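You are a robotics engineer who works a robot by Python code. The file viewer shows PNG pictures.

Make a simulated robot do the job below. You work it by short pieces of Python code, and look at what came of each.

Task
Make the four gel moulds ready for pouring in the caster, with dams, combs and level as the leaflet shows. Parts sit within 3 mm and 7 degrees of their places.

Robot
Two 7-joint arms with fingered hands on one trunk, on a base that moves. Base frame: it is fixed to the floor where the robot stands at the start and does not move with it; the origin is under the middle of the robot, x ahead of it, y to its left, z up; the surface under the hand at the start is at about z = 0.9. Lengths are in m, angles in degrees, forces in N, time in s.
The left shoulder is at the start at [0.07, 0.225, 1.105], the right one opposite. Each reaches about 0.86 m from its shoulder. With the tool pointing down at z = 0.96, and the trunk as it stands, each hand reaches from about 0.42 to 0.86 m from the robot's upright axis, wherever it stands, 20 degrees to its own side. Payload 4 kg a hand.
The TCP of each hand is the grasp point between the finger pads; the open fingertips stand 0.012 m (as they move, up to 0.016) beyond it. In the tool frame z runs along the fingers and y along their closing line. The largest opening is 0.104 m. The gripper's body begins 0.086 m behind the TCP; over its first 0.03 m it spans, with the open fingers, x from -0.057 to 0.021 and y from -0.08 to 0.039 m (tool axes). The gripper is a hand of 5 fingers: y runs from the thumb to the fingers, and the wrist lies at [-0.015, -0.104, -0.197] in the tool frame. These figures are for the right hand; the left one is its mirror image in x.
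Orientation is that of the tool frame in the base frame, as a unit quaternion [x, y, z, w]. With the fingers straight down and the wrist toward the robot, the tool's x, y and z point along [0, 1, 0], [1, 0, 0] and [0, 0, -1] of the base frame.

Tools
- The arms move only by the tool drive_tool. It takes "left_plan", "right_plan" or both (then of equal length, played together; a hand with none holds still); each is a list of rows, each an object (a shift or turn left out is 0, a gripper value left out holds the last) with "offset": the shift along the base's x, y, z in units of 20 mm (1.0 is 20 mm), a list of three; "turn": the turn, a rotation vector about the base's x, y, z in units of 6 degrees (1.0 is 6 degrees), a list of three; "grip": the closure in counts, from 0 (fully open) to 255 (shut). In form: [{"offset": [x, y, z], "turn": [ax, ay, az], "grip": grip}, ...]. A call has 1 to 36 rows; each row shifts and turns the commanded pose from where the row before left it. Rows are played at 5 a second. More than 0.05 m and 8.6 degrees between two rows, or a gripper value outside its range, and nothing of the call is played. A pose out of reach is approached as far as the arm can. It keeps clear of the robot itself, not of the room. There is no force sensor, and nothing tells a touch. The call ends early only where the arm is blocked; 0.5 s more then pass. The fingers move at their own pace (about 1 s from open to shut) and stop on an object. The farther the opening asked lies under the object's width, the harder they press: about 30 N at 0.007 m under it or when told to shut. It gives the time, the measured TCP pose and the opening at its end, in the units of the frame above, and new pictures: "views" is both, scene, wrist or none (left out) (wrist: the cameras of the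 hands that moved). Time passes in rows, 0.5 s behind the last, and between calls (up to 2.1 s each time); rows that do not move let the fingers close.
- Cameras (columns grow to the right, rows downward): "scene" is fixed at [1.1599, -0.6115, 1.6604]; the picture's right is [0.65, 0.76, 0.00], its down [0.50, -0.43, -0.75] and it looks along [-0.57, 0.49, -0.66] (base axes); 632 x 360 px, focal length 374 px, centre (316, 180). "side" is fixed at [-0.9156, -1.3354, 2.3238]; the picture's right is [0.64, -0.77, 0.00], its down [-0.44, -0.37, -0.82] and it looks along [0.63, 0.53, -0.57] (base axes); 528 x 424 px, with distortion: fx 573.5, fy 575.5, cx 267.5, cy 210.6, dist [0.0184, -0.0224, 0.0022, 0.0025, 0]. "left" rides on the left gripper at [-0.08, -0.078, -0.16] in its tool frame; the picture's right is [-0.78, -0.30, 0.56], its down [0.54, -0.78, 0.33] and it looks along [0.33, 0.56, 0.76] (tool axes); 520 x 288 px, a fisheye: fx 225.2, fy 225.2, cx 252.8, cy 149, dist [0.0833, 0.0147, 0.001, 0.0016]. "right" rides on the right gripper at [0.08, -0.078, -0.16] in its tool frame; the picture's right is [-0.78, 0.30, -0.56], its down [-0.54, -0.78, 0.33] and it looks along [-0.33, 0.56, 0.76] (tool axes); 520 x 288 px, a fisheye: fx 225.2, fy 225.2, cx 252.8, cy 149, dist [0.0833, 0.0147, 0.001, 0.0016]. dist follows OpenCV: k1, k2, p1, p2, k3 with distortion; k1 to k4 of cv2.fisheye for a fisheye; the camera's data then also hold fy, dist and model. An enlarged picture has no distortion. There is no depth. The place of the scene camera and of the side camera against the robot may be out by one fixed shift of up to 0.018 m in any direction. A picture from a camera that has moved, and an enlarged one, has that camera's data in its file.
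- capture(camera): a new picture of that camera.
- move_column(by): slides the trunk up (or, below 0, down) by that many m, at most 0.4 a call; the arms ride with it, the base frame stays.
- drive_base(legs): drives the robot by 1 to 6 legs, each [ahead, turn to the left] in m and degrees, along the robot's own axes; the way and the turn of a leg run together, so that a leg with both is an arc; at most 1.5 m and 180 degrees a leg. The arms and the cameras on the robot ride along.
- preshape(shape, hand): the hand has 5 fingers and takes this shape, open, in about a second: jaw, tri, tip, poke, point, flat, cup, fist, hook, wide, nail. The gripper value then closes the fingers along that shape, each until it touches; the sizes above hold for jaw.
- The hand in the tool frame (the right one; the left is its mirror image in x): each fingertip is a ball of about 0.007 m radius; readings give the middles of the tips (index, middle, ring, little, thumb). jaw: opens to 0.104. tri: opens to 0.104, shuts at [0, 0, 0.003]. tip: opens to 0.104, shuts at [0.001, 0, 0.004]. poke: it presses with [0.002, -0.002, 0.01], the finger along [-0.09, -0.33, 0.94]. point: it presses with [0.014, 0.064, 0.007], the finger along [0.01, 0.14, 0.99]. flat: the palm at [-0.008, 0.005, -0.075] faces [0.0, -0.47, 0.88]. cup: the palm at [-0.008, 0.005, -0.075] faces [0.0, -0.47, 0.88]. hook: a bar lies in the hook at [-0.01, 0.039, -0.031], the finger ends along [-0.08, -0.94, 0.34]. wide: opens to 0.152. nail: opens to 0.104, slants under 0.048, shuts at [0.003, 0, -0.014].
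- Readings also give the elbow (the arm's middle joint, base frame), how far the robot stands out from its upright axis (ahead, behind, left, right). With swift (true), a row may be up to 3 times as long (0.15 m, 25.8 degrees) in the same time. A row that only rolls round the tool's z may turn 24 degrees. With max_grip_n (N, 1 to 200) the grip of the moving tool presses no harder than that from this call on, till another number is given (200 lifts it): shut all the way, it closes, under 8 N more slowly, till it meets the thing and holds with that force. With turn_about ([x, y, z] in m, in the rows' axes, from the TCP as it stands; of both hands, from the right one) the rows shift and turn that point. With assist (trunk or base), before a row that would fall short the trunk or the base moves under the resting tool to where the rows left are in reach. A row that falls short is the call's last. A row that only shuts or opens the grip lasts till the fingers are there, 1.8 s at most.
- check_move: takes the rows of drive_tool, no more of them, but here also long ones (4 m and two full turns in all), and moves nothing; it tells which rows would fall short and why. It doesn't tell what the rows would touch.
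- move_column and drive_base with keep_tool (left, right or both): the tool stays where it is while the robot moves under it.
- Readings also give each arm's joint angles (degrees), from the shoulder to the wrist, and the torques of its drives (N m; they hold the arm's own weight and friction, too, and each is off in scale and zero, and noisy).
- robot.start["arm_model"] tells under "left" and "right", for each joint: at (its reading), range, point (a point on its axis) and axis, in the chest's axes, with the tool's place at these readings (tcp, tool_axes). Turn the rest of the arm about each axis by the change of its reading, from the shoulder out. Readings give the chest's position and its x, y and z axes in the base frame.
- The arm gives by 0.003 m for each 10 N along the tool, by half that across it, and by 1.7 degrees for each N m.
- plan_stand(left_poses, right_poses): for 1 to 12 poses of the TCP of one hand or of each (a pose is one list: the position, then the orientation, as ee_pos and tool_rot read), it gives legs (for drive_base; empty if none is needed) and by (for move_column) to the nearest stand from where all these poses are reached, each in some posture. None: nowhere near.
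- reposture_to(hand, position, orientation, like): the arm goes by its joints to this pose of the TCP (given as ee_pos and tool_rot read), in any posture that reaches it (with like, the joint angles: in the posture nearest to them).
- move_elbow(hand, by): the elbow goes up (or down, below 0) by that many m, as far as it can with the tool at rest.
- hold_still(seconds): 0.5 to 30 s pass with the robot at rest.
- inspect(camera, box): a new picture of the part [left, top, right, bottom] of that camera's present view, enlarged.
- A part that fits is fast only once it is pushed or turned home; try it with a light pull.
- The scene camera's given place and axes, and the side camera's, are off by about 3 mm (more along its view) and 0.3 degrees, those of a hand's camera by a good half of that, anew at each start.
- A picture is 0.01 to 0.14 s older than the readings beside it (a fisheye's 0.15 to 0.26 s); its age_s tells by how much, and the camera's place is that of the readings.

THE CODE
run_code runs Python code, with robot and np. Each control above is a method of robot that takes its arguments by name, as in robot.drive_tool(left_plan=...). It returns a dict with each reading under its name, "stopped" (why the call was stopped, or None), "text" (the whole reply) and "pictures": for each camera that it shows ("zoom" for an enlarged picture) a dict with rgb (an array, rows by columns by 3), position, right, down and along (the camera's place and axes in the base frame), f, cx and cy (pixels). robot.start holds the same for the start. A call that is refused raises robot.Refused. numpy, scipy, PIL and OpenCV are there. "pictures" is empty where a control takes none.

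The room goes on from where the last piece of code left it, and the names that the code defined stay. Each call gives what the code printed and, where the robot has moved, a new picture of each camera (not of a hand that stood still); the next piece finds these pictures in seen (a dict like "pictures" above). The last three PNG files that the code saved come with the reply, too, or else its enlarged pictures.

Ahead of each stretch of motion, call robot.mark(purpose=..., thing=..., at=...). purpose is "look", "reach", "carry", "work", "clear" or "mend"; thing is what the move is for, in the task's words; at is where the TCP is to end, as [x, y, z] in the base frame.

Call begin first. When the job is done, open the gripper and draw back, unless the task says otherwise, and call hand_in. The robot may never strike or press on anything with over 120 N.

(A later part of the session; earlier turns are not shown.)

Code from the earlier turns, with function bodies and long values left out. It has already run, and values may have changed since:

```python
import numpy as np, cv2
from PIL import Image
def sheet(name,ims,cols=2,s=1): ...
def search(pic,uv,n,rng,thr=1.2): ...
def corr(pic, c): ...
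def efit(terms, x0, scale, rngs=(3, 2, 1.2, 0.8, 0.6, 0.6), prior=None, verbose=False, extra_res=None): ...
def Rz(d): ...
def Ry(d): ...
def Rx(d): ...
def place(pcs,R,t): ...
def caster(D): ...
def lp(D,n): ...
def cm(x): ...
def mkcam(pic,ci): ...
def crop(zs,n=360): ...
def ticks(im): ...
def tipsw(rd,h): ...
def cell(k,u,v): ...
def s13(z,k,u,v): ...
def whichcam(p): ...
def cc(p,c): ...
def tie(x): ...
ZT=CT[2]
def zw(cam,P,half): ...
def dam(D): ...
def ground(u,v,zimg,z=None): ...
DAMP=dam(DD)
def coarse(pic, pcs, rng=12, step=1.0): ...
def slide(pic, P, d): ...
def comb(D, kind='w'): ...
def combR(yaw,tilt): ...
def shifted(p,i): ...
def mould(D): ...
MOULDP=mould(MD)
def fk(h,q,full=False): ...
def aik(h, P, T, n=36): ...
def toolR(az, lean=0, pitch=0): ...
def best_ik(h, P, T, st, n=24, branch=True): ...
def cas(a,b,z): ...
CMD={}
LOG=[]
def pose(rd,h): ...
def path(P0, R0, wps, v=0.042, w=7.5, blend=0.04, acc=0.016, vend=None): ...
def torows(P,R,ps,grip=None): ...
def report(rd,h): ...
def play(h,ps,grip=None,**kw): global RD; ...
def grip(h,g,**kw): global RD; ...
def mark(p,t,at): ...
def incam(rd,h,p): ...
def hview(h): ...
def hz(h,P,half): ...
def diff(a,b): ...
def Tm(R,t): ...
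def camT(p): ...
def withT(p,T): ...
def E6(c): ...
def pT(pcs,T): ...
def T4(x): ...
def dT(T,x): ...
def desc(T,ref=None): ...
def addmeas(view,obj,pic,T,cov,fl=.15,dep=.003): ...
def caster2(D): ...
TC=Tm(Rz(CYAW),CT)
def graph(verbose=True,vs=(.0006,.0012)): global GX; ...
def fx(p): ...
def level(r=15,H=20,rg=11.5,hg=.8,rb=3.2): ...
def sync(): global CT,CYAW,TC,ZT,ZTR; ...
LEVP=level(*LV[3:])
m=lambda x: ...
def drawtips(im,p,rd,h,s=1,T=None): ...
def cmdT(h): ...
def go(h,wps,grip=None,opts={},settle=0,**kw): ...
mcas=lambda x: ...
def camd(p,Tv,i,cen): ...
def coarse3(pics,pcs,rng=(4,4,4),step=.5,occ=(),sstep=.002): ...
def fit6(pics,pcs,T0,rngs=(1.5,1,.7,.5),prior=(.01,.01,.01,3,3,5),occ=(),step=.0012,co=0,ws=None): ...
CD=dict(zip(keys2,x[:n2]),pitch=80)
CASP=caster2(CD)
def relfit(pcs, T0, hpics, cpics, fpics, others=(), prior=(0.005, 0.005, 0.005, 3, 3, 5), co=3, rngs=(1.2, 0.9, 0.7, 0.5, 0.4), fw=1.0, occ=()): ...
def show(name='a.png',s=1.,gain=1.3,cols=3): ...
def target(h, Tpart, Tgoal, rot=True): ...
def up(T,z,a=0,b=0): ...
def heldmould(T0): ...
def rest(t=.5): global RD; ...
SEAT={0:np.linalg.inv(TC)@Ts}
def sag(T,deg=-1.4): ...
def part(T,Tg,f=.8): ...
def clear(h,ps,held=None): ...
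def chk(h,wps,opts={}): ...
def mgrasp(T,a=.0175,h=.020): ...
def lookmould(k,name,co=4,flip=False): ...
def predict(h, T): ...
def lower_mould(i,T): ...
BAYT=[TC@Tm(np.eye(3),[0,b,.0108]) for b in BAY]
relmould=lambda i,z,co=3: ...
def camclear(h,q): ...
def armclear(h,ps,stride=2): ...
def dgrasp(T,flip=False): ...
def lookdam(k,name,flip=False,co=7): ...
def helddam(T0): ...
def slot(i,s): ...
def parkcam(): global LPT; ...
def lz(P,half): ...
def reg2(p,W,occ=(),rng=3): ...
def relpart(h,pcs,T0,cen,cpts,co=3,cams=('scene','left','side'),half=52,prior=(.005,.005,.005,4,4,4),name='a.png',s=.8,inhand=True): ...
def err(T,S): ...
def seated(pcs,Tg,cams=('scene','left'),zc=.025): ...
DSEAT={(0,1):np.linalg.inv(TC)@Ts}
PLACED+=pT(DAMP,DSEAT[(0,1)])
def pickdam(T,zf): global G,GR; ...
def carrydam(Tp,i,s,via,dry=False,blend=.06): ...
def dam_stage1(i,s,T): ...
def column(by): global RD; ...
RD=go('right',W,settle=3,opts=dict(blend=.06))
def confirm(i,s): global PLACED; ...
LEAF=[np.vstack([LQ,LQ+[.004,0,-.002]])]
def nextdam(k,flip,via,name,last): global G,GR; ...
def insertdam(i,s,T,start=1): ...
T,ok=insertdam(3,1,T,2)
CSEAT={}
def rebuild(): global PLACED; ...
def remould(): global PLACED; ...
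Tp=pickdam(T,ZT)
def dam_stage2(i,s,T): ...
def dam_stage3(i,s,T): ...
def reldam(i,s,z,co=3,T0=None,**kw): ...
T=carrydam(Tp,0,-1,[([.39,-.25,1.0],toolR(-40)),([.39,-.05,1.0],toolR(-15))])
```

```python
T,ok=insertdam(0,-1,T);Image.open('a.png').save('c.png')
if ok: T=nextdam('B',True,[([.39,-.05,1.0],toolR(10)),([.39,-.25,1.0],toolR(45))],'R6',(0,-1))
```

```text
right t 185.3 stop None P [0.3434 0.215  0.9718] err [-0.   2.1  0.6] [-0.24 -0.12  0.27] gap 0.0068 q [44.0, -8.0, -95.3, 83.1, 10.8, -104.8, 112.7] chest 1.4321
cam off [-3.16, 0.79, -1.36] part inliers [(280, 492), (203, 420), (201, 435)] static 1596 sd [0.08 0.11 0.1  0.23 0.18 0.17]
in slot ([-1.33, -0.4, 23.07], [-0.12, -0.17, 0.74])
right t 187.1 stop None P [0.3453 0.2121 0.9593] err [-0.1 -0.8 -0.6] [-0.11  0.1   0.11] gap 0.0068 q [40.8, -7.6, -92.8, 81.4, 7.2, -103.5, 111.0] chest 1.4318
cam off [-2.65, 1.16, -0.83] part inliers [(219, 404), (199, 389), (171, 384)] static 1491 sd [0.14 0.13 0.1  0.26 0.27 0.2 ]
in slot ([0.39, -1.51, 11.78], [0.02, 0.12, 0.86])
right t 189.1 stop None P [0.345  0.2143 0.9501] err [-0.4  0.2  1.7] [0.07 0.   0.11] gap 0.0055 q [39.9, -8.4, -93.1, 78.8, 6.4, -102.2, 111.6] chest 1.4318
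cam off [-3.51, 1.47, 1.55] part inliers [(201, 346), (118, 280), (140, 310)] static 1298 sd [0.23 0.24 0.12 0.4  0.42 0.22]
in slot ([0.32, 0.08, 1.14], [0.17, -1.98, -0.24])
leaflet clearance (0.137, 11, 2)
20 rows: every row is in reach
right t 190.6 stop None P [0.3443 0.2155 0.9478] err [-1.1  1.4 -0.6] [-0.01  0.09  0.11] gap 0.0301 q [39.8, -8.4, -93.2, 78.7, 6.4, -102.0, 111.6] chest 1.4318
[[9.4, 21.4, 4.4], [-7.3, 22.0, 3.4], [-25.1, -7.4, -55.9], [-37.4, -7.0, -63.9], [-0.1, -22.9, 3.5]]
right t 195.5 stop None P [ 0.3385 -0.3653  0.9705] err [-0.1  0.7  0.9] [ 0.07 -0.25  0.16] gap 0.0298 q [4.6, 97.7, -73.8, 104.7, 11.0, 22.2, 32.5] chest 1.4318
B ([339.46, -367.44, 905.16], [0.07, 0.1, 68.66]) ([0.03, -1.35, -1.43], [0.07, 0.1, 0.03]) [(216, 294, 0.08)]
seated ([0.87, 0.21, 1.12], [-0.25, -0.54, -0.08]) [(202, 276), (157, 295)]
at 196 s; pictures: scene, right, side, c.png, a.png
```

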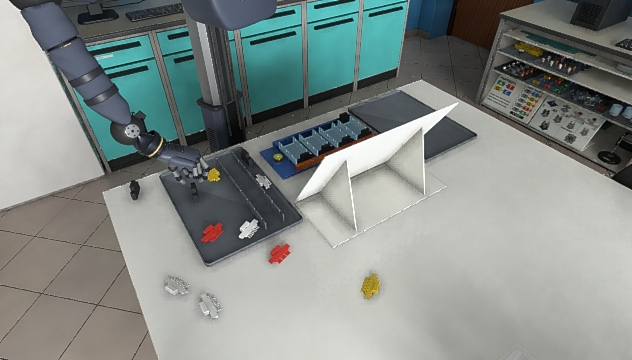

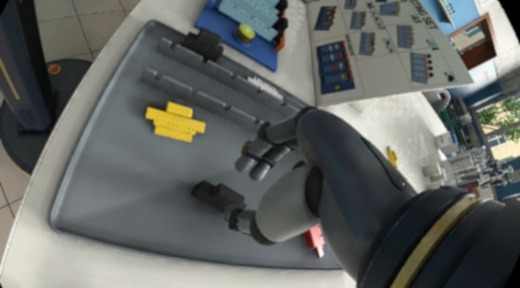

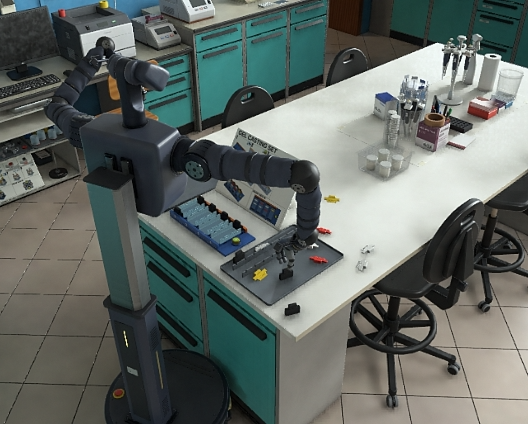

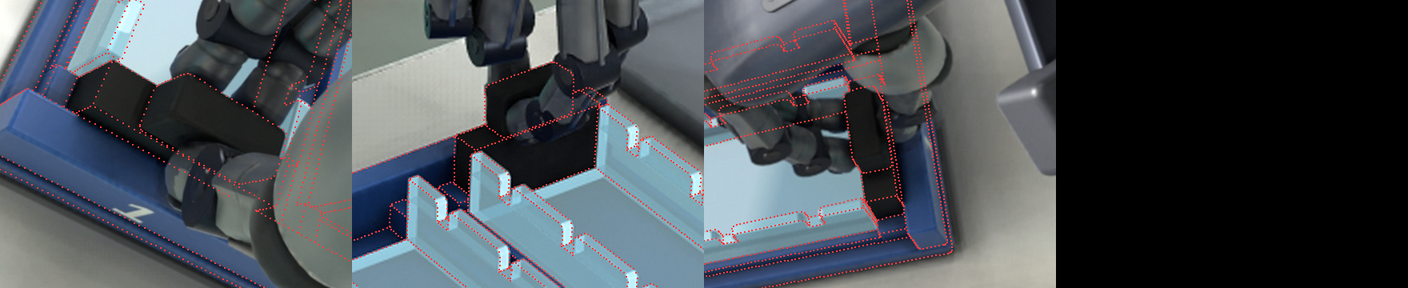

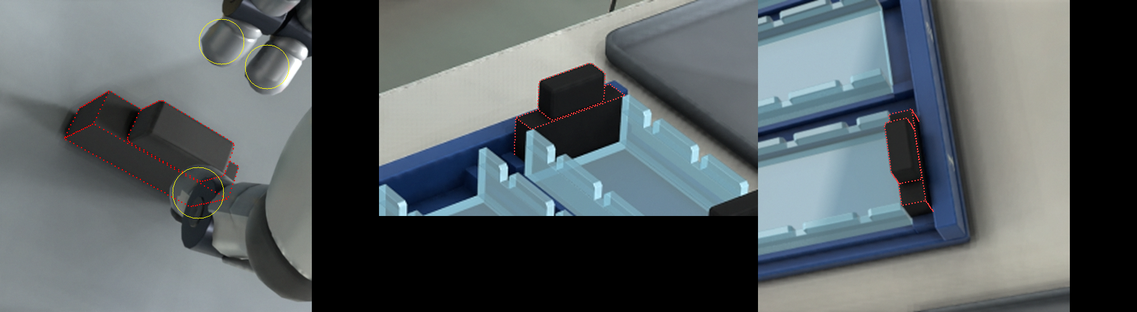

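```python
RK6=[hz('right',P_,hf) for P_,hf in(([.27,-.23,.92],40),([.36,-.235,.92],40),([.42,-.2,.915],26),([.287,-.288,.91],40))]
Tp=pickdam(T,ZTR)
if RD['right_finger_gap']>.004:
    T=carrydam(Tp,1,-1,[([.39,-.25,1.0],toolR(45)),([.39,-.08,1.0],toolR(10))])
    d,e=err(T,slot(1,-1))
    if np.abs(d[:2]).max()<5 and np.abs(e).max()<4.5: T,ok=insertdam(1,-1,T)
```

```text
right t 196.5 stop None P [ 0.3417 -0.365   0.9451] err [0.8 1.5 0.7] [ 0.2  -0.16  0.14] gap 0.0298 q [4.1, 93.4, -73.5, 100.7, 9.8, 22.0, 32.6] chest 1.4318
right t 197.8 stop None P [ 0.3416 -0.3649  0.9456] err [0.7 1.6 1.2] [ 0.07 -0.25  0.14] gap 0.0081 q [4.1, 93.4, -73.5, 100.8, 9.8, 21.9, 32.5] chest 1.4318
[[9.4, 8.5, 4.5], [-8.8, 7.6, 4.4], [-25.1, -7.4, -55.9], [-36.8, -7.3, -63.4], [-1.0, -15.1, 2.9]]
([340.2, -366.79, 902.81], [0.7, -0.89, 65.92]) ([0.87, -0.45, -2.35], [0.64, -1.0, -2.73]) [(191, 292, 0.07)] [0.4121 0.258  0.8521 0.3697 0.535  0.402 ]
predicted ([0.33, -2.11, 39.1], [180.0, 0.0, 92.73])
leaflet clearance (0.136, 7, 2)
18 rows: every row is in reach
right t 202.6 stop None P [0.3349 0.1353 0.9837] err [-0.3  0.5 -0.3] [-0.01 -0.32  0.53] gap 0.0069 q [47.4, 6.2, -100.8, 104.4, 12.8, -107.1, 117.9] chest 1.4314
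cam off [-1.57, -0.32, -0.36] part inliers [(270, 494), (207, 433), (259, 435)] static 2532 sd [0.07 0.1  0.08 0.21 0.17 0.15]
in slot ([-2.88, 0.21, 33.41], [0.15, 1.12, -0.14])
right t 204.2 stop None P [0.3357 0.1351 0.9724] err [-0.8  0.6 -0.8] [-0.15  0.22  0.07] gap 0.0069 q [46.6, 5.6, -101.6, 102.2, 11.7, -106.4, 118.1] chest 1.4314
cam off [-1.57, 1.11, -0.0] part inliers [(281, 494), (202, 417), (231, 436)] static 2228 sd [0.09 0.1  0.09 0.22 0.19 0.17]
in slot ([-1.23, 0.41, 22.48], [-0.13, 0.4, -0.23])
right t 205.7 stop None P [0.3377 0.135  0.9621] err [ 0.1  1.1 -0.4] [-0.09 -0.03  0.16] gap 0.0074 q [45.9, 5.7, -102.5, 100.8, 10.3, -104.8, 118.3] chest 1.4314
cam off [-1.85, 0.37, -1.63] part inliers [(258, 416), (165, 373), (230, 409)] static 2232 sd [0.11 0.11 0.09 0.24 0.22 0.17]
in slot ([0.57, 1.4, 12.07], [1.63, -0.73, 2.75])
HALT 2
at 206 s; pictures: scene, right, side, b.png, a.png
```

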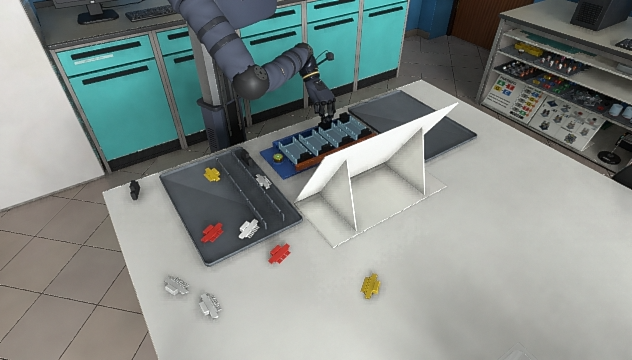

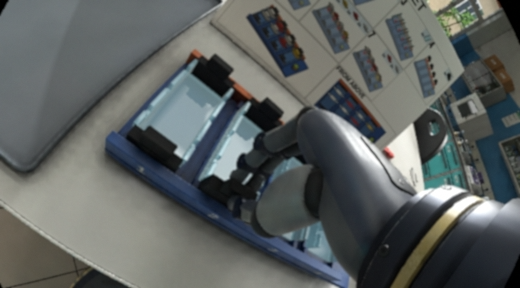

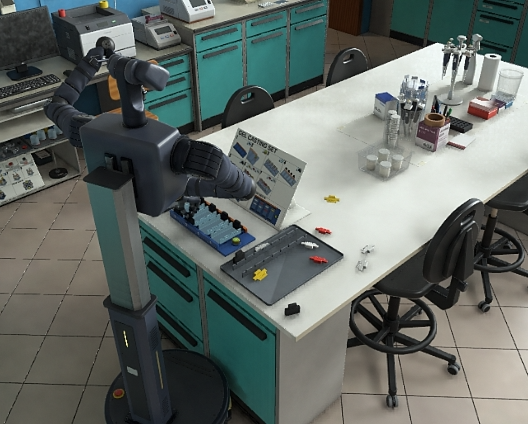

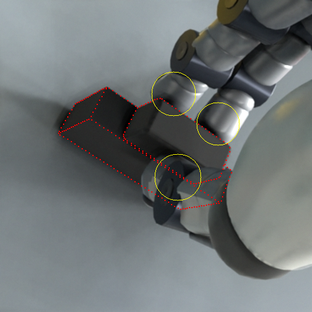

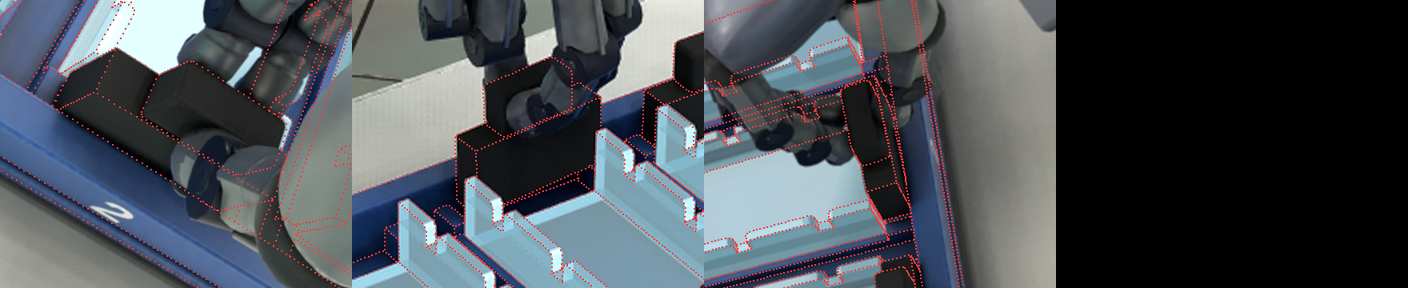

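```python
S=slot(1,-1)
P1,R1=target('right',T,S@Tm(Rx(1.0),[-.0004,.0012,.012]));P2,R2=target('right',T,up(S,.0115,a=-.0002))
RD=go('right',[(P1,R1,.004),(P2,R2,.003)],settle=3,opts=dict(blend=0))
T=reldam(1,-1,.0115,cams=('scene','left'))
```

```text
right t 207.6 stop None P [0.3372 0.1345 0.962 ] err [0. 1. 0.] [-0.11 -0.22  0.07] gap 0.0074 q [45.1, 4.4, -101.0, 99.1, 11.6, -107.1, 118.6] chest 1.4314
cam off [-1.65, 0.77, 0.02] part inliers [(233, 409), (202, 377), (217, 410)] static 2153 sd [0.11 0.11 0.09 0.24 0.22 0.17]
in slot ([0.27, 0.15, 11.87], [0.56, -1.41, -1.28])
at 208 s; pictures: scene, side, a.png
```

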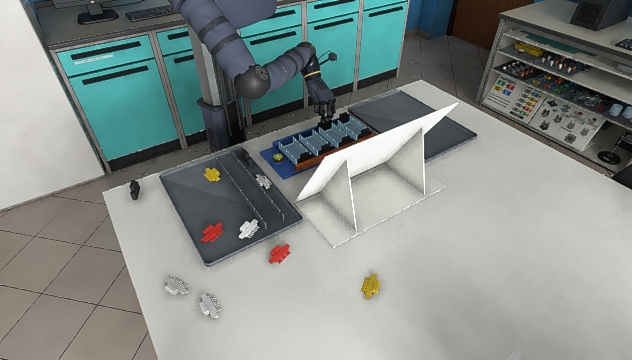

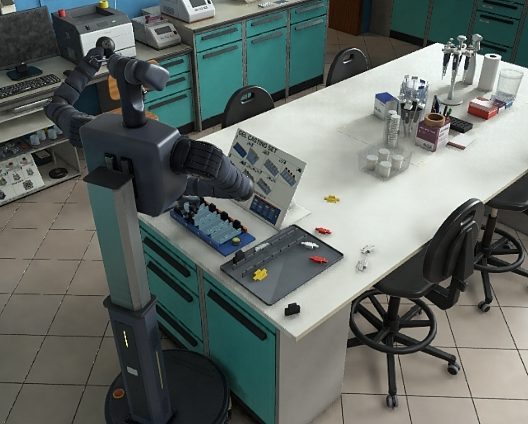

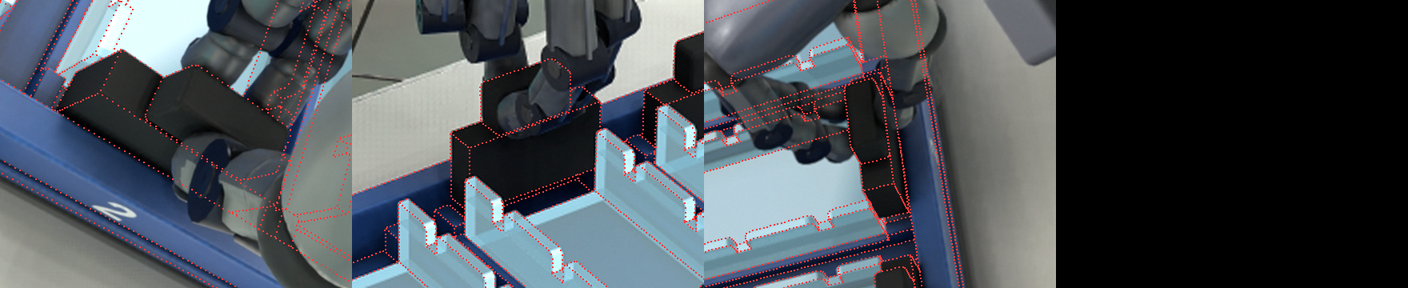

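```python
T,ok=insertdam(1,-1,T,3);Image.open('a.png').save('c.png')
if ok: T=nextdam('C',True,[([.39,-.10,1.0],toolR(10)),([.33,-.35,1.0],toolR(40))],'R7',(1,-1))
```

```text
right t 209.9 stop None P [0.3376 0.1338 0.9509] err [-0.1  0.2  0.7] [-0.01 -0.08  0.23] gap 0.0064 q [45.3, 4.8, -101.7, 97.6, 12.7, -104.2, 117.9] chest 1.4316
cam off [-1.43, 0.16, 0.62] part inliers [(204, 354), (105, 279), (153, 328)] static 2042 sd [0.21 0.19 0.11 0.35 0.37 0.22]
in slot ([0.25, 0.05, 0.81], [0.41, 0.26, -0.63])
leaflet clearance (0.148, 8, 2)
22 rows: every row is in reach
right t 211.5 stop None P [0.3376 0.1337 0.9504] err [-0.1  0.1  0.2] [-0.09  0.01  0.23] gap 0.0274 q [45.3, 4.8, -101.7, 97.5, 12.6, -104.1, 117.9] chest 1.4316
[[8.8, 21.0, 4.0], [-8.7, 21.0, 4.1], [-25.1, -7.3, -54.8], [-36.3, -7.6, -62.3], [0.2, -22.9, 2.9]]
right t 216.5 stop None P [ 0.2129 -0.4928  0.9653] err [ 0.2 -0.6  0.2] [ 0.05 -0.25  0.17] gap 0.0274 q [95.8, 131.9, -143.1, 90.5, -43.8, 48.7, 60.4] chest 1.4331
C ([214.67, -493.88, 901.48], [0.06, 0.08, 59.16]) ([0.53, -2.54, -0.64], [0.06, 0.08, -0.18]) [(230, 294, 0.05)]
seated ([0.71, -0.31, 1.04], [-0.31, -0.32, -0.05]) [(189, 279), (188, 335)]
at 216 s; pictures: scene, right, side, c.png, a.png
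```

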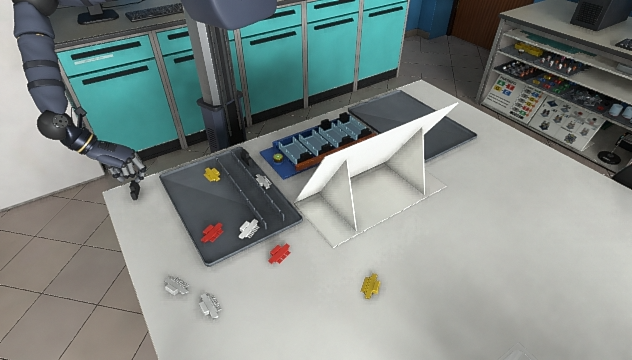

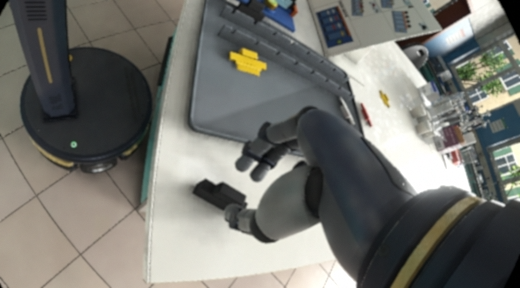

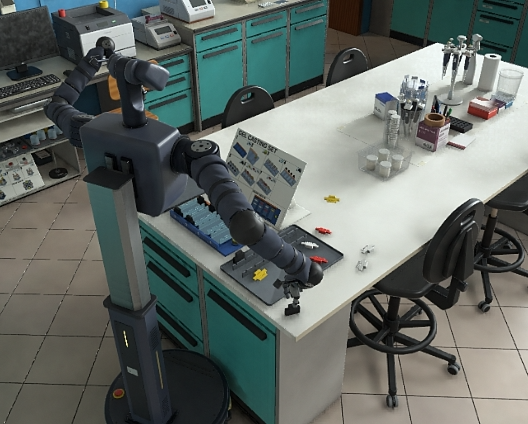

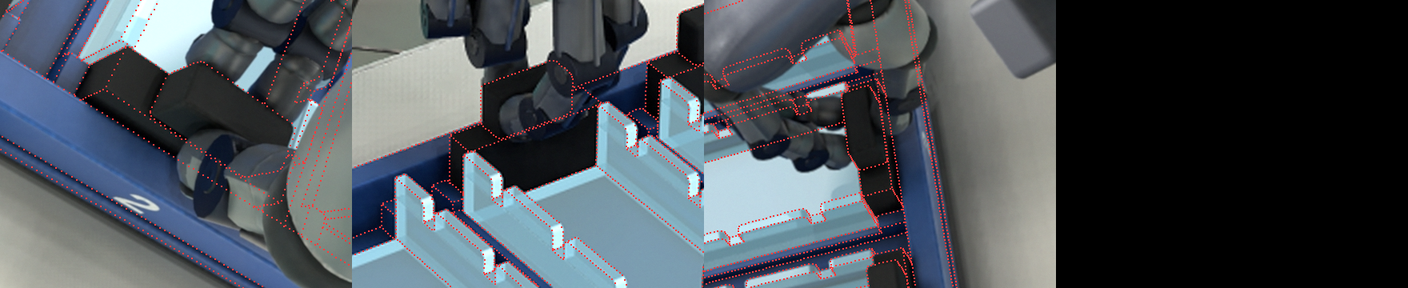

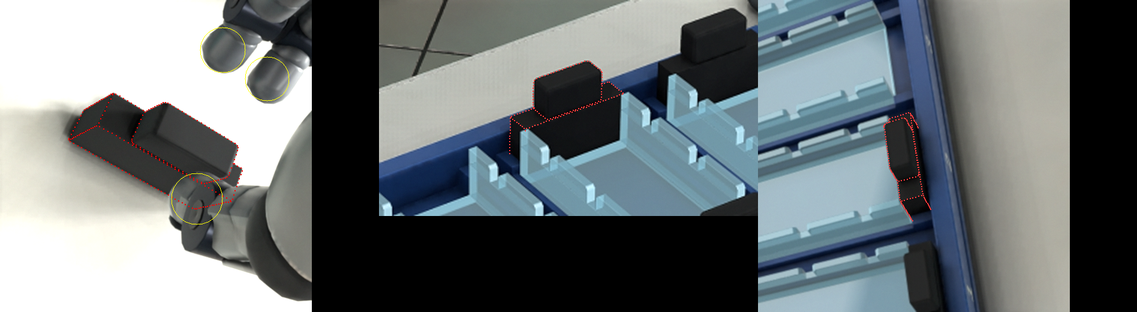

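```python
Tp=pickdam(T,ZT)
if RD['right_finger_gap']>.004:
    T_=carrydam(Tp,2,-1,[([.33,-.35,1.0],toolR(40)),([.385,-.13,1.0],toolR(10))])
    if T_ is not None:
        T=T_;d,e=err(T,slot(2,-1))
        if np.abs(d[:2]).max()<5 and np.abs(e).max()<4.5: T,ok=insertdam(2,-1,T)
```

```text
right t 217.5 stop None P [ 0.2158 -0.4918  0.9406] err [-0.4  1.2  0.7] [ 0.08 -0.14  0.35] gap 0.0274 q [103.8, 133.6, -146.6, 86.7, -49.6, 50.6, 62.1] chest 1.4333
right t 219.0 stop None P [ 0.2158 -0.4919  0.9403] err [-0.4  1.1  0.4] [ 0.08 -0.14  0.35] gap 0.0069 q [103.8, 133.6, -146.6, 86.8, -49.5, 50.6, 62.1] chest 1.4329
[[8.0, 10.7, 3.6], [-7.7, 11.0, 3.6], [-25.2, -6.2, -59.5], [-36.5, -7.2, -66.1], [0.5, -9.3, 3.0]]
([214.5, -492.18, 901.97], [0.04, 3.08, 56.41]) ([1.37, 1.02, 0.49], [-0.02, 3.0, -2.75]) [(191, 291, 0.1)] [0.3725 0.2216 0.827  0.3357 0.5319 0.4528]
predicted ([1.22, 1.94, 37.68], [-180.0, 0.0, 92.78])
leaflet clearance (0.152, 10, 2)
19 rows: every row is in reach
right t 223.6 stop None P [0.3198 0.0546 0.9833] err [-0.8 -0.3  0.7] [-0.08 -0.08  0.32] gap 0.0072 q [42.0, 18.9, -101.0, 118.0, 5.3, -109.4, 116.8] chest 1.4326
cam off [-1.41, -0.44, -0.87] part inliers [(269, 493), (256, 434), (258, 418)] static 2663 sd [0.07 0.1  0.08 0.19 0.16 0.15]
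in slot ([-3.68, 0.18, 33.82], [0.0, 2.6, 0.09])
right t 225.5 stop None P [0.3211 0.0546 0.9709] err [-0.7  0.  -0.4] [-0.1   0.17  0.4 ] gap 0.0072 q [41.2, 18.2, -102.9, 115.8, 2.0, -109.3, 117.7] chest 1.4326
cam off [-0.89, -0.5, 0.3] part inliers [(284, 493), (267, 417), (227, 419)] static 2401 sd [0.09 0.11 0.09 0.21 0.19 0.17]
in slot ([-0.64, 0.04, 23.17], [-0.2, -0.12, 0.22])
right t 227.0 stop None P [0.3226 0.0544 0.9593] err [-0.4  0.1 -0.6] [-0.22 -0.01  0.14] gap 0.0073 q [40.2, 18.2, -103.2, 113.8, 1.1, -107.7, 118.3] chest 1.4326
cam off [-1.43, 1.63, -2.0] part inliers [(227, 396), (169, 376), (183, 352)] static 2244 sd [0.15 0.12 0.09 0.23 0.3  0.19]
in slot ([-0.16, -1.09, 10.92], [-0.03, 0.48, 0.07])
right t 228.7 stop None P [0.3231 0.0555 0.9524] err [-0.1  0.4  3.2] [0.12 0.17 0.2 ] gap 0.0078 q [40.4, 18.0, -104.4, 112.4, 0.8, -106.4, 119.6] chest 1.4327
cam off [-3.41, 1.79, 0.45] part inliers [(195, 360), (173, 334), (129, 330)] static 2012 sd [0.18 0.15 0.11 0.29 0.35 0.21]
in slot ([1.14, 0.55, 3.95], [0.43, -3.0, 1.73])
HALT 3
at 229 s; pictures: scene, right, side, b.png, a.png
```

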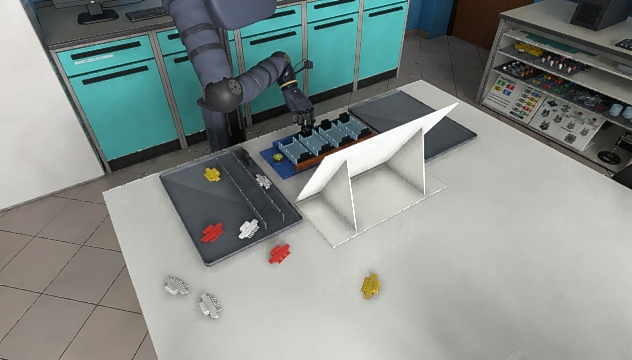

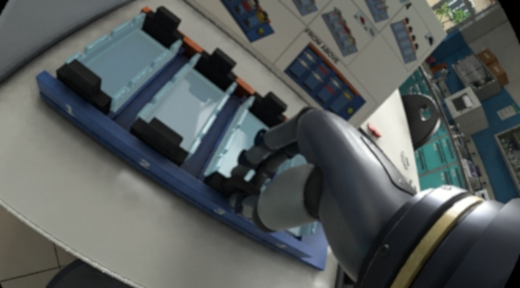

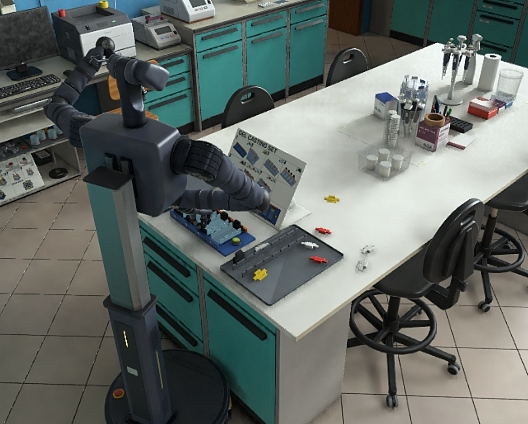

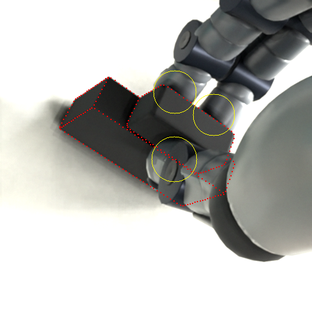

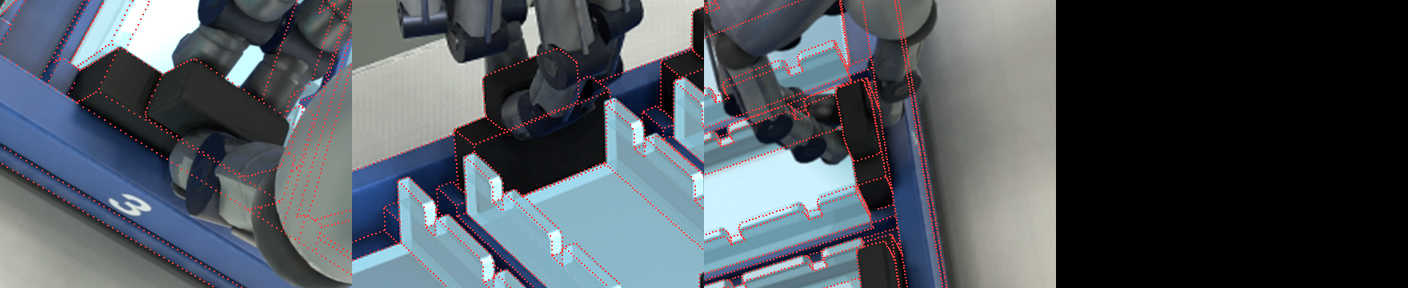

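```python
S=slot(2,-1);P,R=CMD['right'];mark('mend','dam',P)
Rn=TC[:3,:3]@Ry(1.5)@Rz(-1.2)@TC[:3,:3].T@R
RD=go('right',[(P+[0,0,.0045]+TC[:3,:3]@[0,-.0003,0],Rn,.003)],settle=3)
T=reldam(2,-1,.005,cams=('scene','left'))
```

```text
right t 230.2 stop None P [0.3235 0.0544 0.9529] err [ 0.3 -0.4 -0.8] [-0.14 -0.18  0.43] gap 0.0079 q [40.3, 18.1, -103.1, 112.6, 2.3, -106.5, 119.4] chest 1.4325
cam off [-1.04, 0.97, -0.11] part inliers [(196, 365), (203, 334), (130, 329)] static 2041 sd [0.18 0.15 0.1  0.28 0.34 0.22]
in slot ([1.18, 0.57, 4.2], [0.49, -1.88, 1.73])
at 230 s; pictures: scene, side, a.png
```

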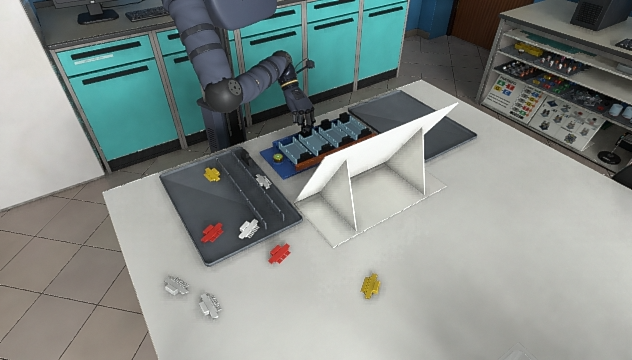

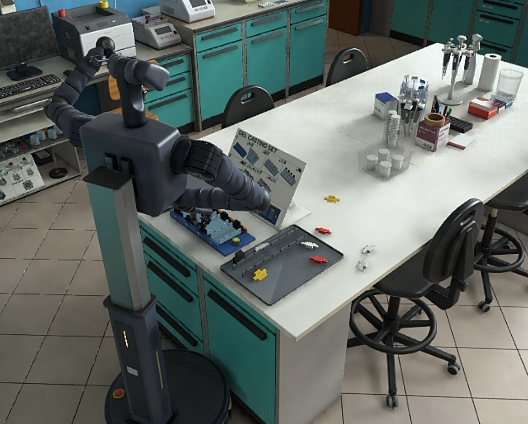

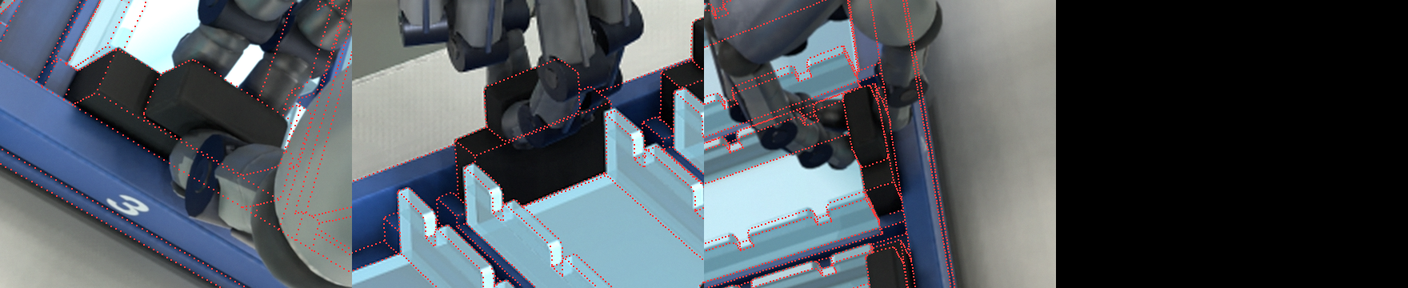

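```python
P,R=CMD['right']
P1,R1=target('right',T,S@Tm(Ry(-.7)@Rz(.3),[.0002,.0005,.0064]));P2,R2=target('right',T,S@Tm(Ry(-.7)@Rz(.3),[.0002,-.0002,.0062]))
RD=go('right',[(P+[0,0,.0018],R,.002),(P1,R1,.003),(P2,R2,.002)],settle=3,opts=dict(blend=0))
T=reldam(2,-1,.006,cams=('scene','left'))
```

```text
right t 231.9 stop None P [0.3234 0.055  0.9542] err [ 0.5  0.6 -1.5] [-0.08  0.16  0.24] gap 0.0077 q [39.8, 17.9, -101.6, 112.4, 3.9, -107.1, 119.3] chest 1.4321
cam off [-3.13, 0.96, 2.18] part inliers [(187, 363), (186, 334), (123, 318)] static 2070 sd [0.16 0.16 0.11 0.29 0.33 0.2 ]
in slot ([0.69, 0.74, 4.07], [0.79, -0.49, 1.09])
at 232 s; pictures: scene, side, a.png
```

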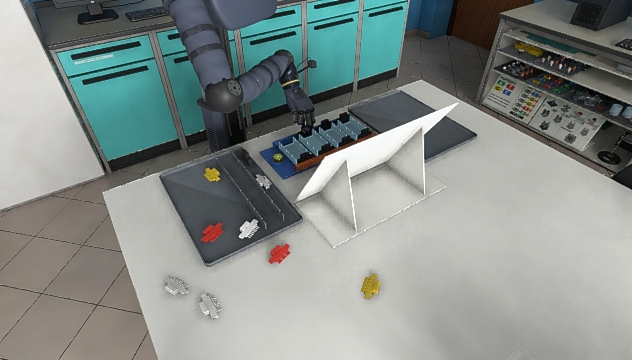

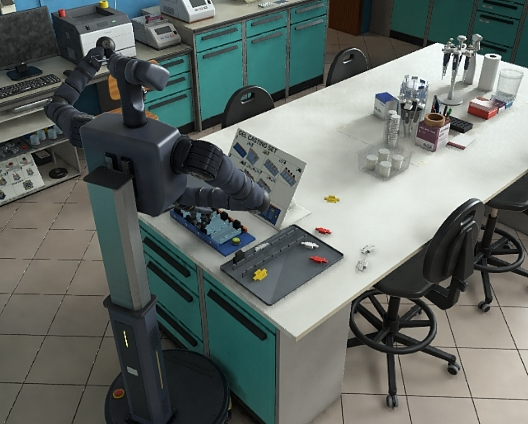

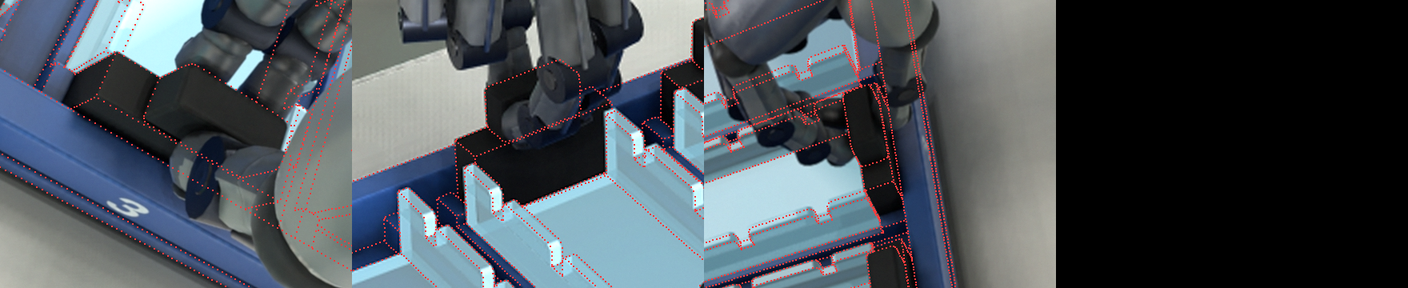

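```python
P,R=CMD['right']
P1,R1=target('right',T,S@Tm(Ry(-.2),[0,.0006,.0067]));P2,R2=target('right',T,S@Tm(Ry(-.2),[0,-.0001,.0067]))
RD=go('right',[(P+[0,0,.002],R,.002),(P1,R1,.003),(P2,R2,.002)],settle=3,opts=dict(blend=0))
T=reldam(2,-1,.006,cams=('scene','left'))
```

```text
right t 233.4 stop None P [0.3239 0.0547 0.9549] err [ 1.6  0.5 -3.5] [-0.04 -0.09  0.44] gap 0.0057 q [39.6, 17.5, -100.9, 112.2, 4.6, -108.4, 119.3] chest 1.4324
cam off [-1.03, 0.97, 0.16] part inliers [(206, 369), (193, 336), (151, 332)] static 1901 sd [0.15 0.15 0.1  0.27 0.3  0.18]
in slot ([1.17, 0.31, 4.45], [0.7, -1.24, 1.61])
at 233 s; pictures: scene, side, a.png
```

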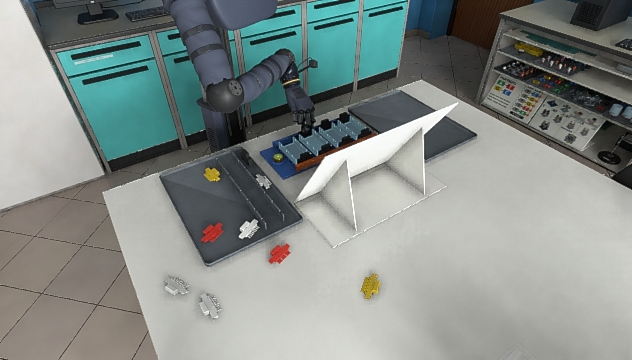

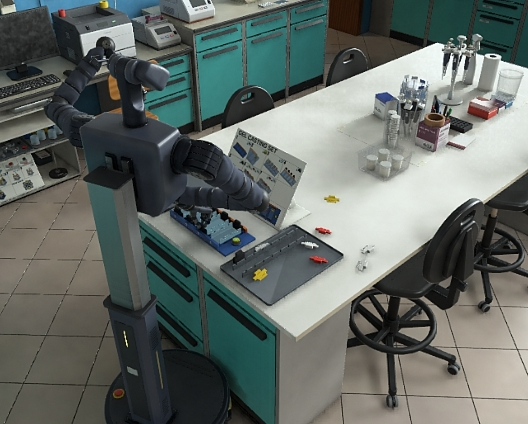

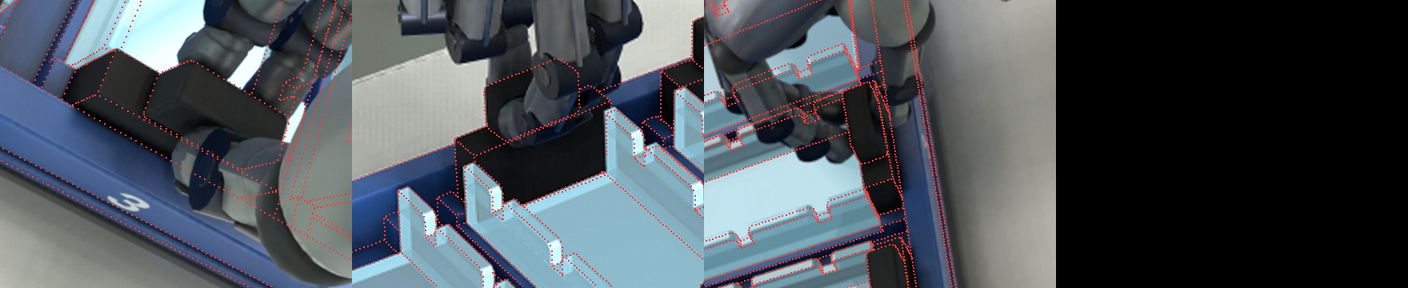

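```python
cen=(S@[0,0,.015,1])[:3]
a=zw('scene',cen,18);hview('left');b=lz(cen,10);c=hz('right',(S@[0,.025,.015,1])[:3],22);d_=zw('side',cen,14)
W=pT(CASP+PLACED,TC)
for nm,cam in(('scene','scene'),('side','side')):
    ps=[zw(cam,cas(a_,b_,.02),34) for a_,b_ in((-.04,-.15),(-.04,.1))]
    Tc_,info,cov=fit6(ps,CASP,TC,step=.002,occ=pT(PLACED,TC)+LEAF,prior=(.0003,.0003,.003,1,1,1));print(nm,desc(Tc_,TC),info)
Tg=TC@SEAT[2];ps=[zw('scene',Tg[:3,3]+[0,0,.015],30),zw('side',Tg[:3,3]+[0,0,.015],24)]
Tm_,info,cov=fit6(ps,MOULDP,Tg,occ=pT(CASP,TC)+LEAF);print('mould',desc(Tm_,Tg),info)
print(RD['right_joint torques'],LOG[-6][2]['right_joint torques'],np.round(np.array(RD['right_fingertips'])*1000,1).tolist())
sheet('a.png',[a['rgb']*1.8,b['rgb']*1.8,c['rgb']*1.8,d_['rgb']*1.5],2,1.3)
```

```text
scene ([0.04, 0.01, -0.32], [0.11, 0.25, 0.02]) [(545, 731, 0.08), (305, 359, 0.09)]
side ([-0.23, -0.04, -0.3], [0.08, 0.08, -0.07]) [(703, 921, 0.11), (476, 611, 0.15)]
mould ([0.1, 0.13, 0.51], [1.84, 0.19, -0.01]) [(518, 716, 0.11), (428, 790, 0.25)]
[5.8, -3.65, 5.86, 8.39, -0.57, -1.16, -0.27] [5.6, -2.32, 5.19, 6.14, -0.45, -0.33, -0.28] [[9.7, 12.2, 3.9], [-9.9, 12.2, 4.3], [-24.6, -4.4, -66.3], [-36.6, -6.1, -69.8], [0.2, -9.5, 3.4]]
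at 233 s; pictures: a.png
```

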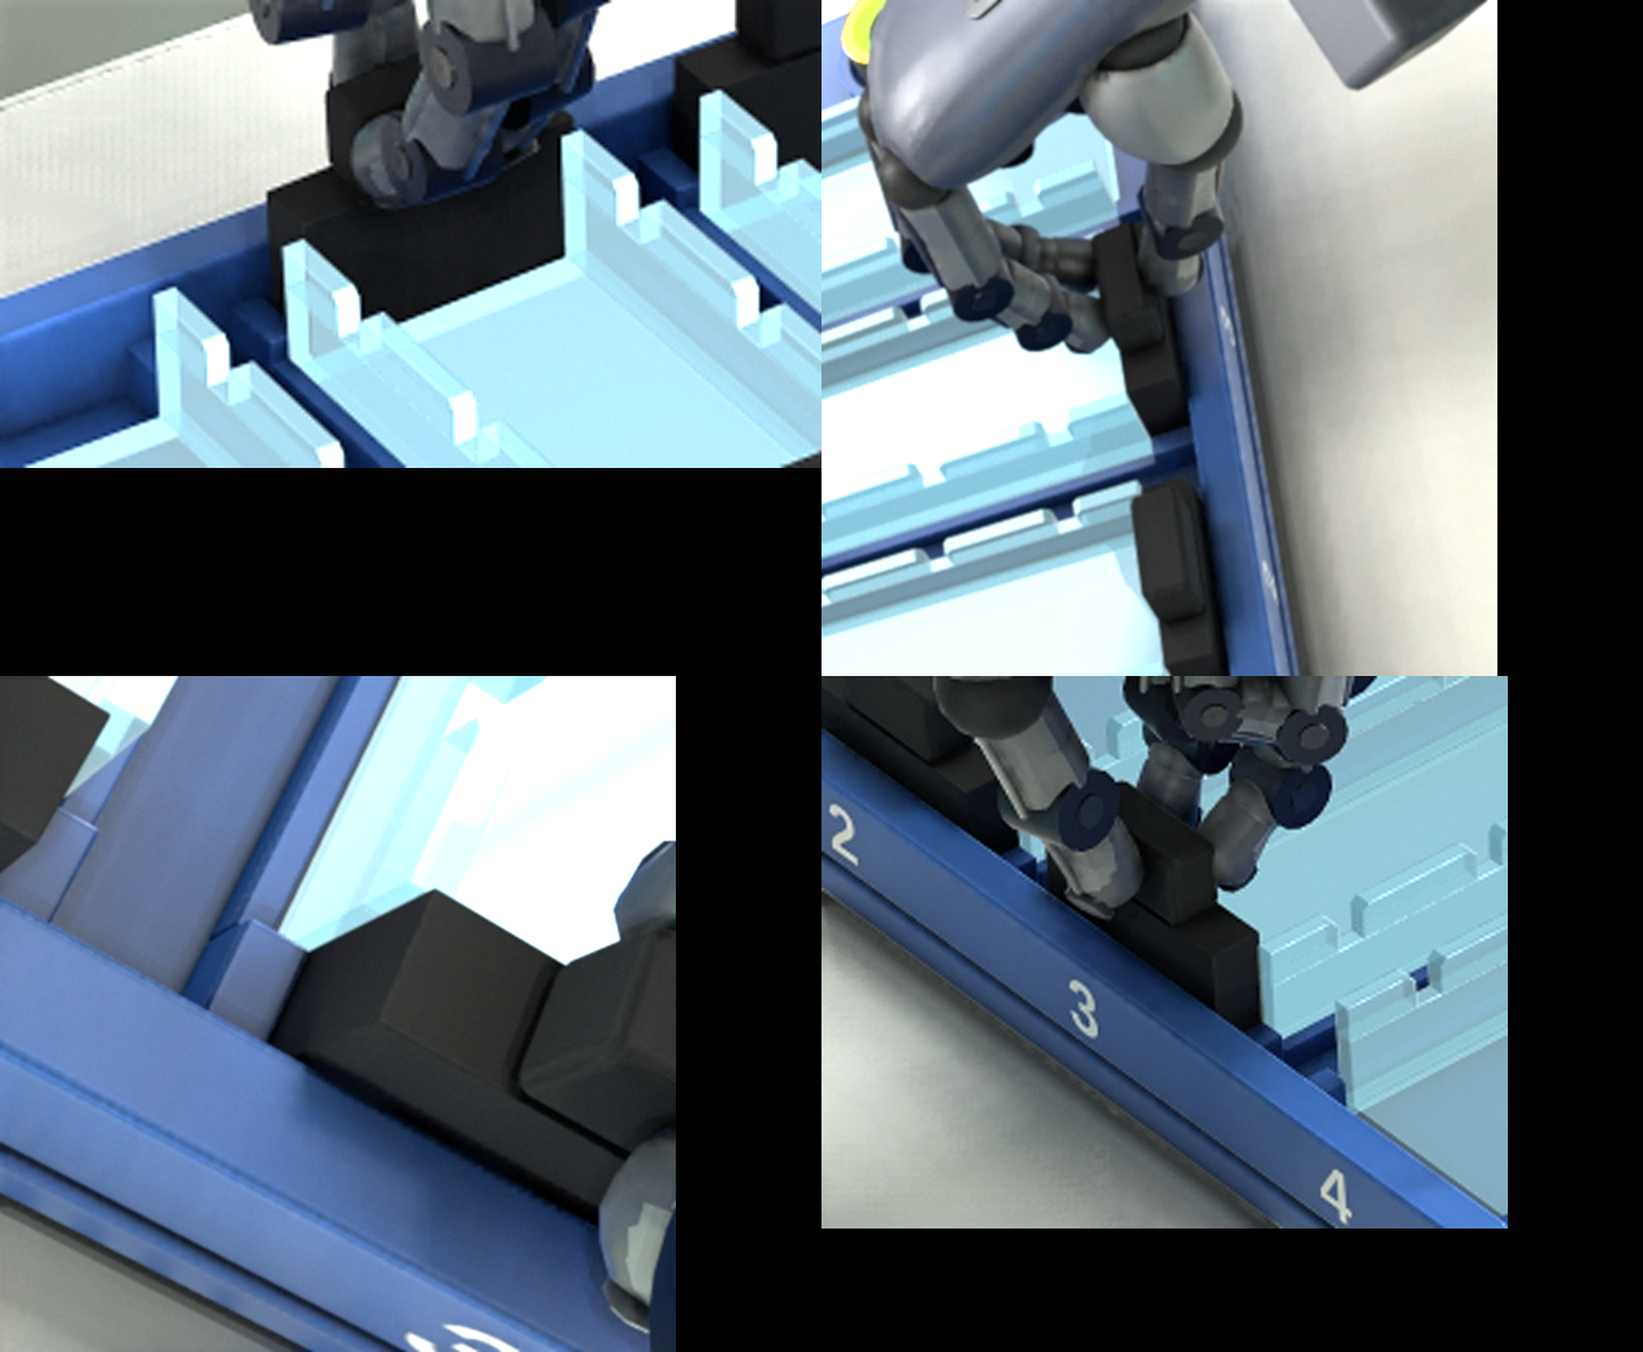

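```python
P,R=CMD['right']
RD=go('right',[(P+TC[:3,:3]@[.0028,.0003,-.001],R,.002)],settle=3)
T=reldam(2,-1,.006,cams=('scene','left','side'))
def mouldnow(i):
    Tg=TC@SEAT[i];ps=[zw('scene',Tg[:3,3]+[0,0,.015],30),zw('side',Tg[:3,3]+[0,0,.015],24)]
    Tm_,info,cov=fit6(ps,MOULDP,Tg,occ=pT(CASP,TC)+LEAF,rngs=(2,1.5,1,.7,.5));print('mould',desc(Tm_,BAYT[i]),info);return Tm_
Tm_=mouldnow(2);print(RD['right_joint torques'],np.round(np.array(RD['right_fingertips'])*1000,1).tolist())
```

```text
right t 234.5 stop None P [0.3238 0.055  0.9553] err [-1.3  0.9 -2.1] [-0.04 -0.09  0.44] gap 0.0058 q [39.7, 17.6, -100.7, 112.0, 4.7, -108.2, 119.0] chest 1.4329
cam off [-2.49, 0.45, 1.74] part inliers [(193, 369), (191, 334), (132, 331), (166, 286)] static 1974 sd [0.13 0.13 0.08 0.23 0.28 0.16]
in slot ([1.1, 0.49, 4.35], [0.47, -0.15, 1.45])
mould ([-0.24, -0.47, 0.19], [1.94, 0.1, -0.03]) [(517, 711, 0.11), (428, 785, 0.23)]
[7.6, -1.94, 6.91, 7.05, -1.07, -1.11, -0.18] [[9.0, 11.2, 4.4], [-9.3, 11.4, 4.1], [-24.6, -4.4, -66.3], [-36.6, -6.1, -69.8], [0.2, -11.4, 2.8]]
at 235 s; pictures: scene, side, a.png
```

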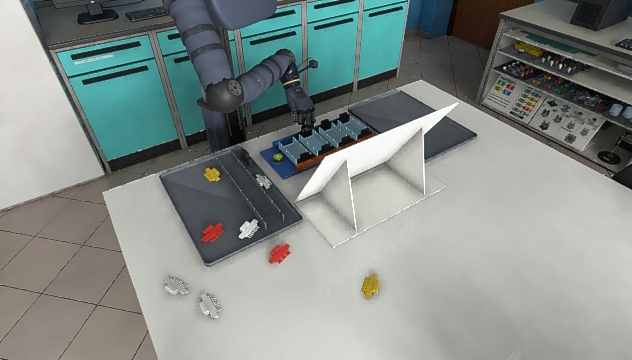

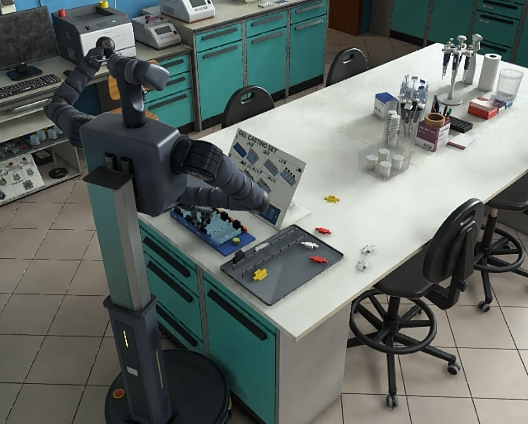

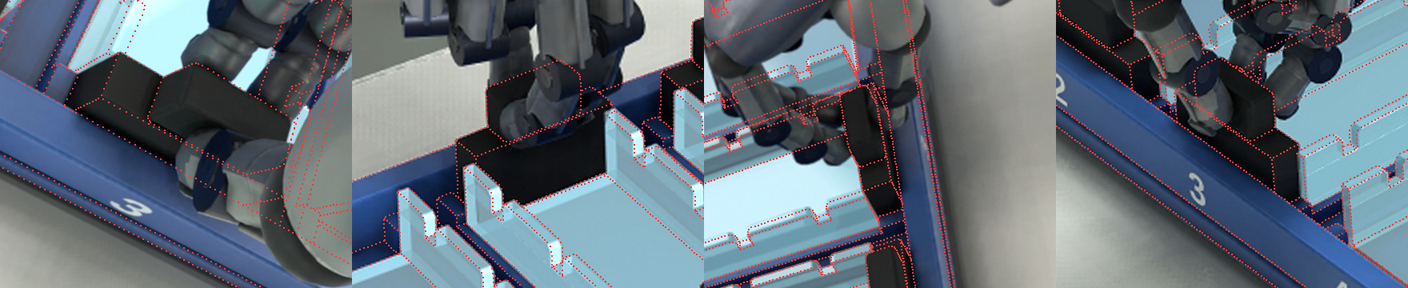

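```python
P,R=CMD['right']
Rn=TC[:3,:3]@Rz(-2.5)@TC[:3,:3].T@R
RD=go('right',[(P+TC[:3,:3]@[-.001,0,.0015],Rn,.003)],grip=255,settle=4,max_grip_n=25)
T=reldam(2,-1,.006,4,cams=('scene','left','side'))
Tm_=mouldnow(2);print(RD['right_joint torques'],np.round(np.array(RD['right_fingertips'])*1000,1).tolist())
```

```text
right t 236.4 stop None P [0.3241 0.054  0.9565] err [-0.  -0.2 -2.4] [-0.2   0.06  0.5 ] gap 0.0045 q [38.9, 17.0, -99.5, 111.5, 5.1, -109.8, 120.1] chest 1.4308
cam off [-1.83, -0.09, 0.67] part inliers [(205, 369), (154, 334), (155, 324), (151, 285)] static 1855 sd [0.14 0.13 0.08 0.23 0.3  0.16]
in slot ([0.91, 0.25, 4.47], [0.85, 0.36, 1.19])
mould ([-0.18, -0.48, 0.91], [1.98, 0.64, -0.03]) [(511, 718, 0.11), (453, 825, 0.24)]
[6.99, -3.11, 6.19, 8.0, -0.8, -1.06, -0.15] [[10.1, 10.2, 4.1], [-9.4, 10.6, 3.8], [-25.2, -4.0, -64.5], [-36.6, -6.1, -69.8], [-0.5, -10.1, 3.4]]
at 236 s; pictures: scene, side, a.png
```

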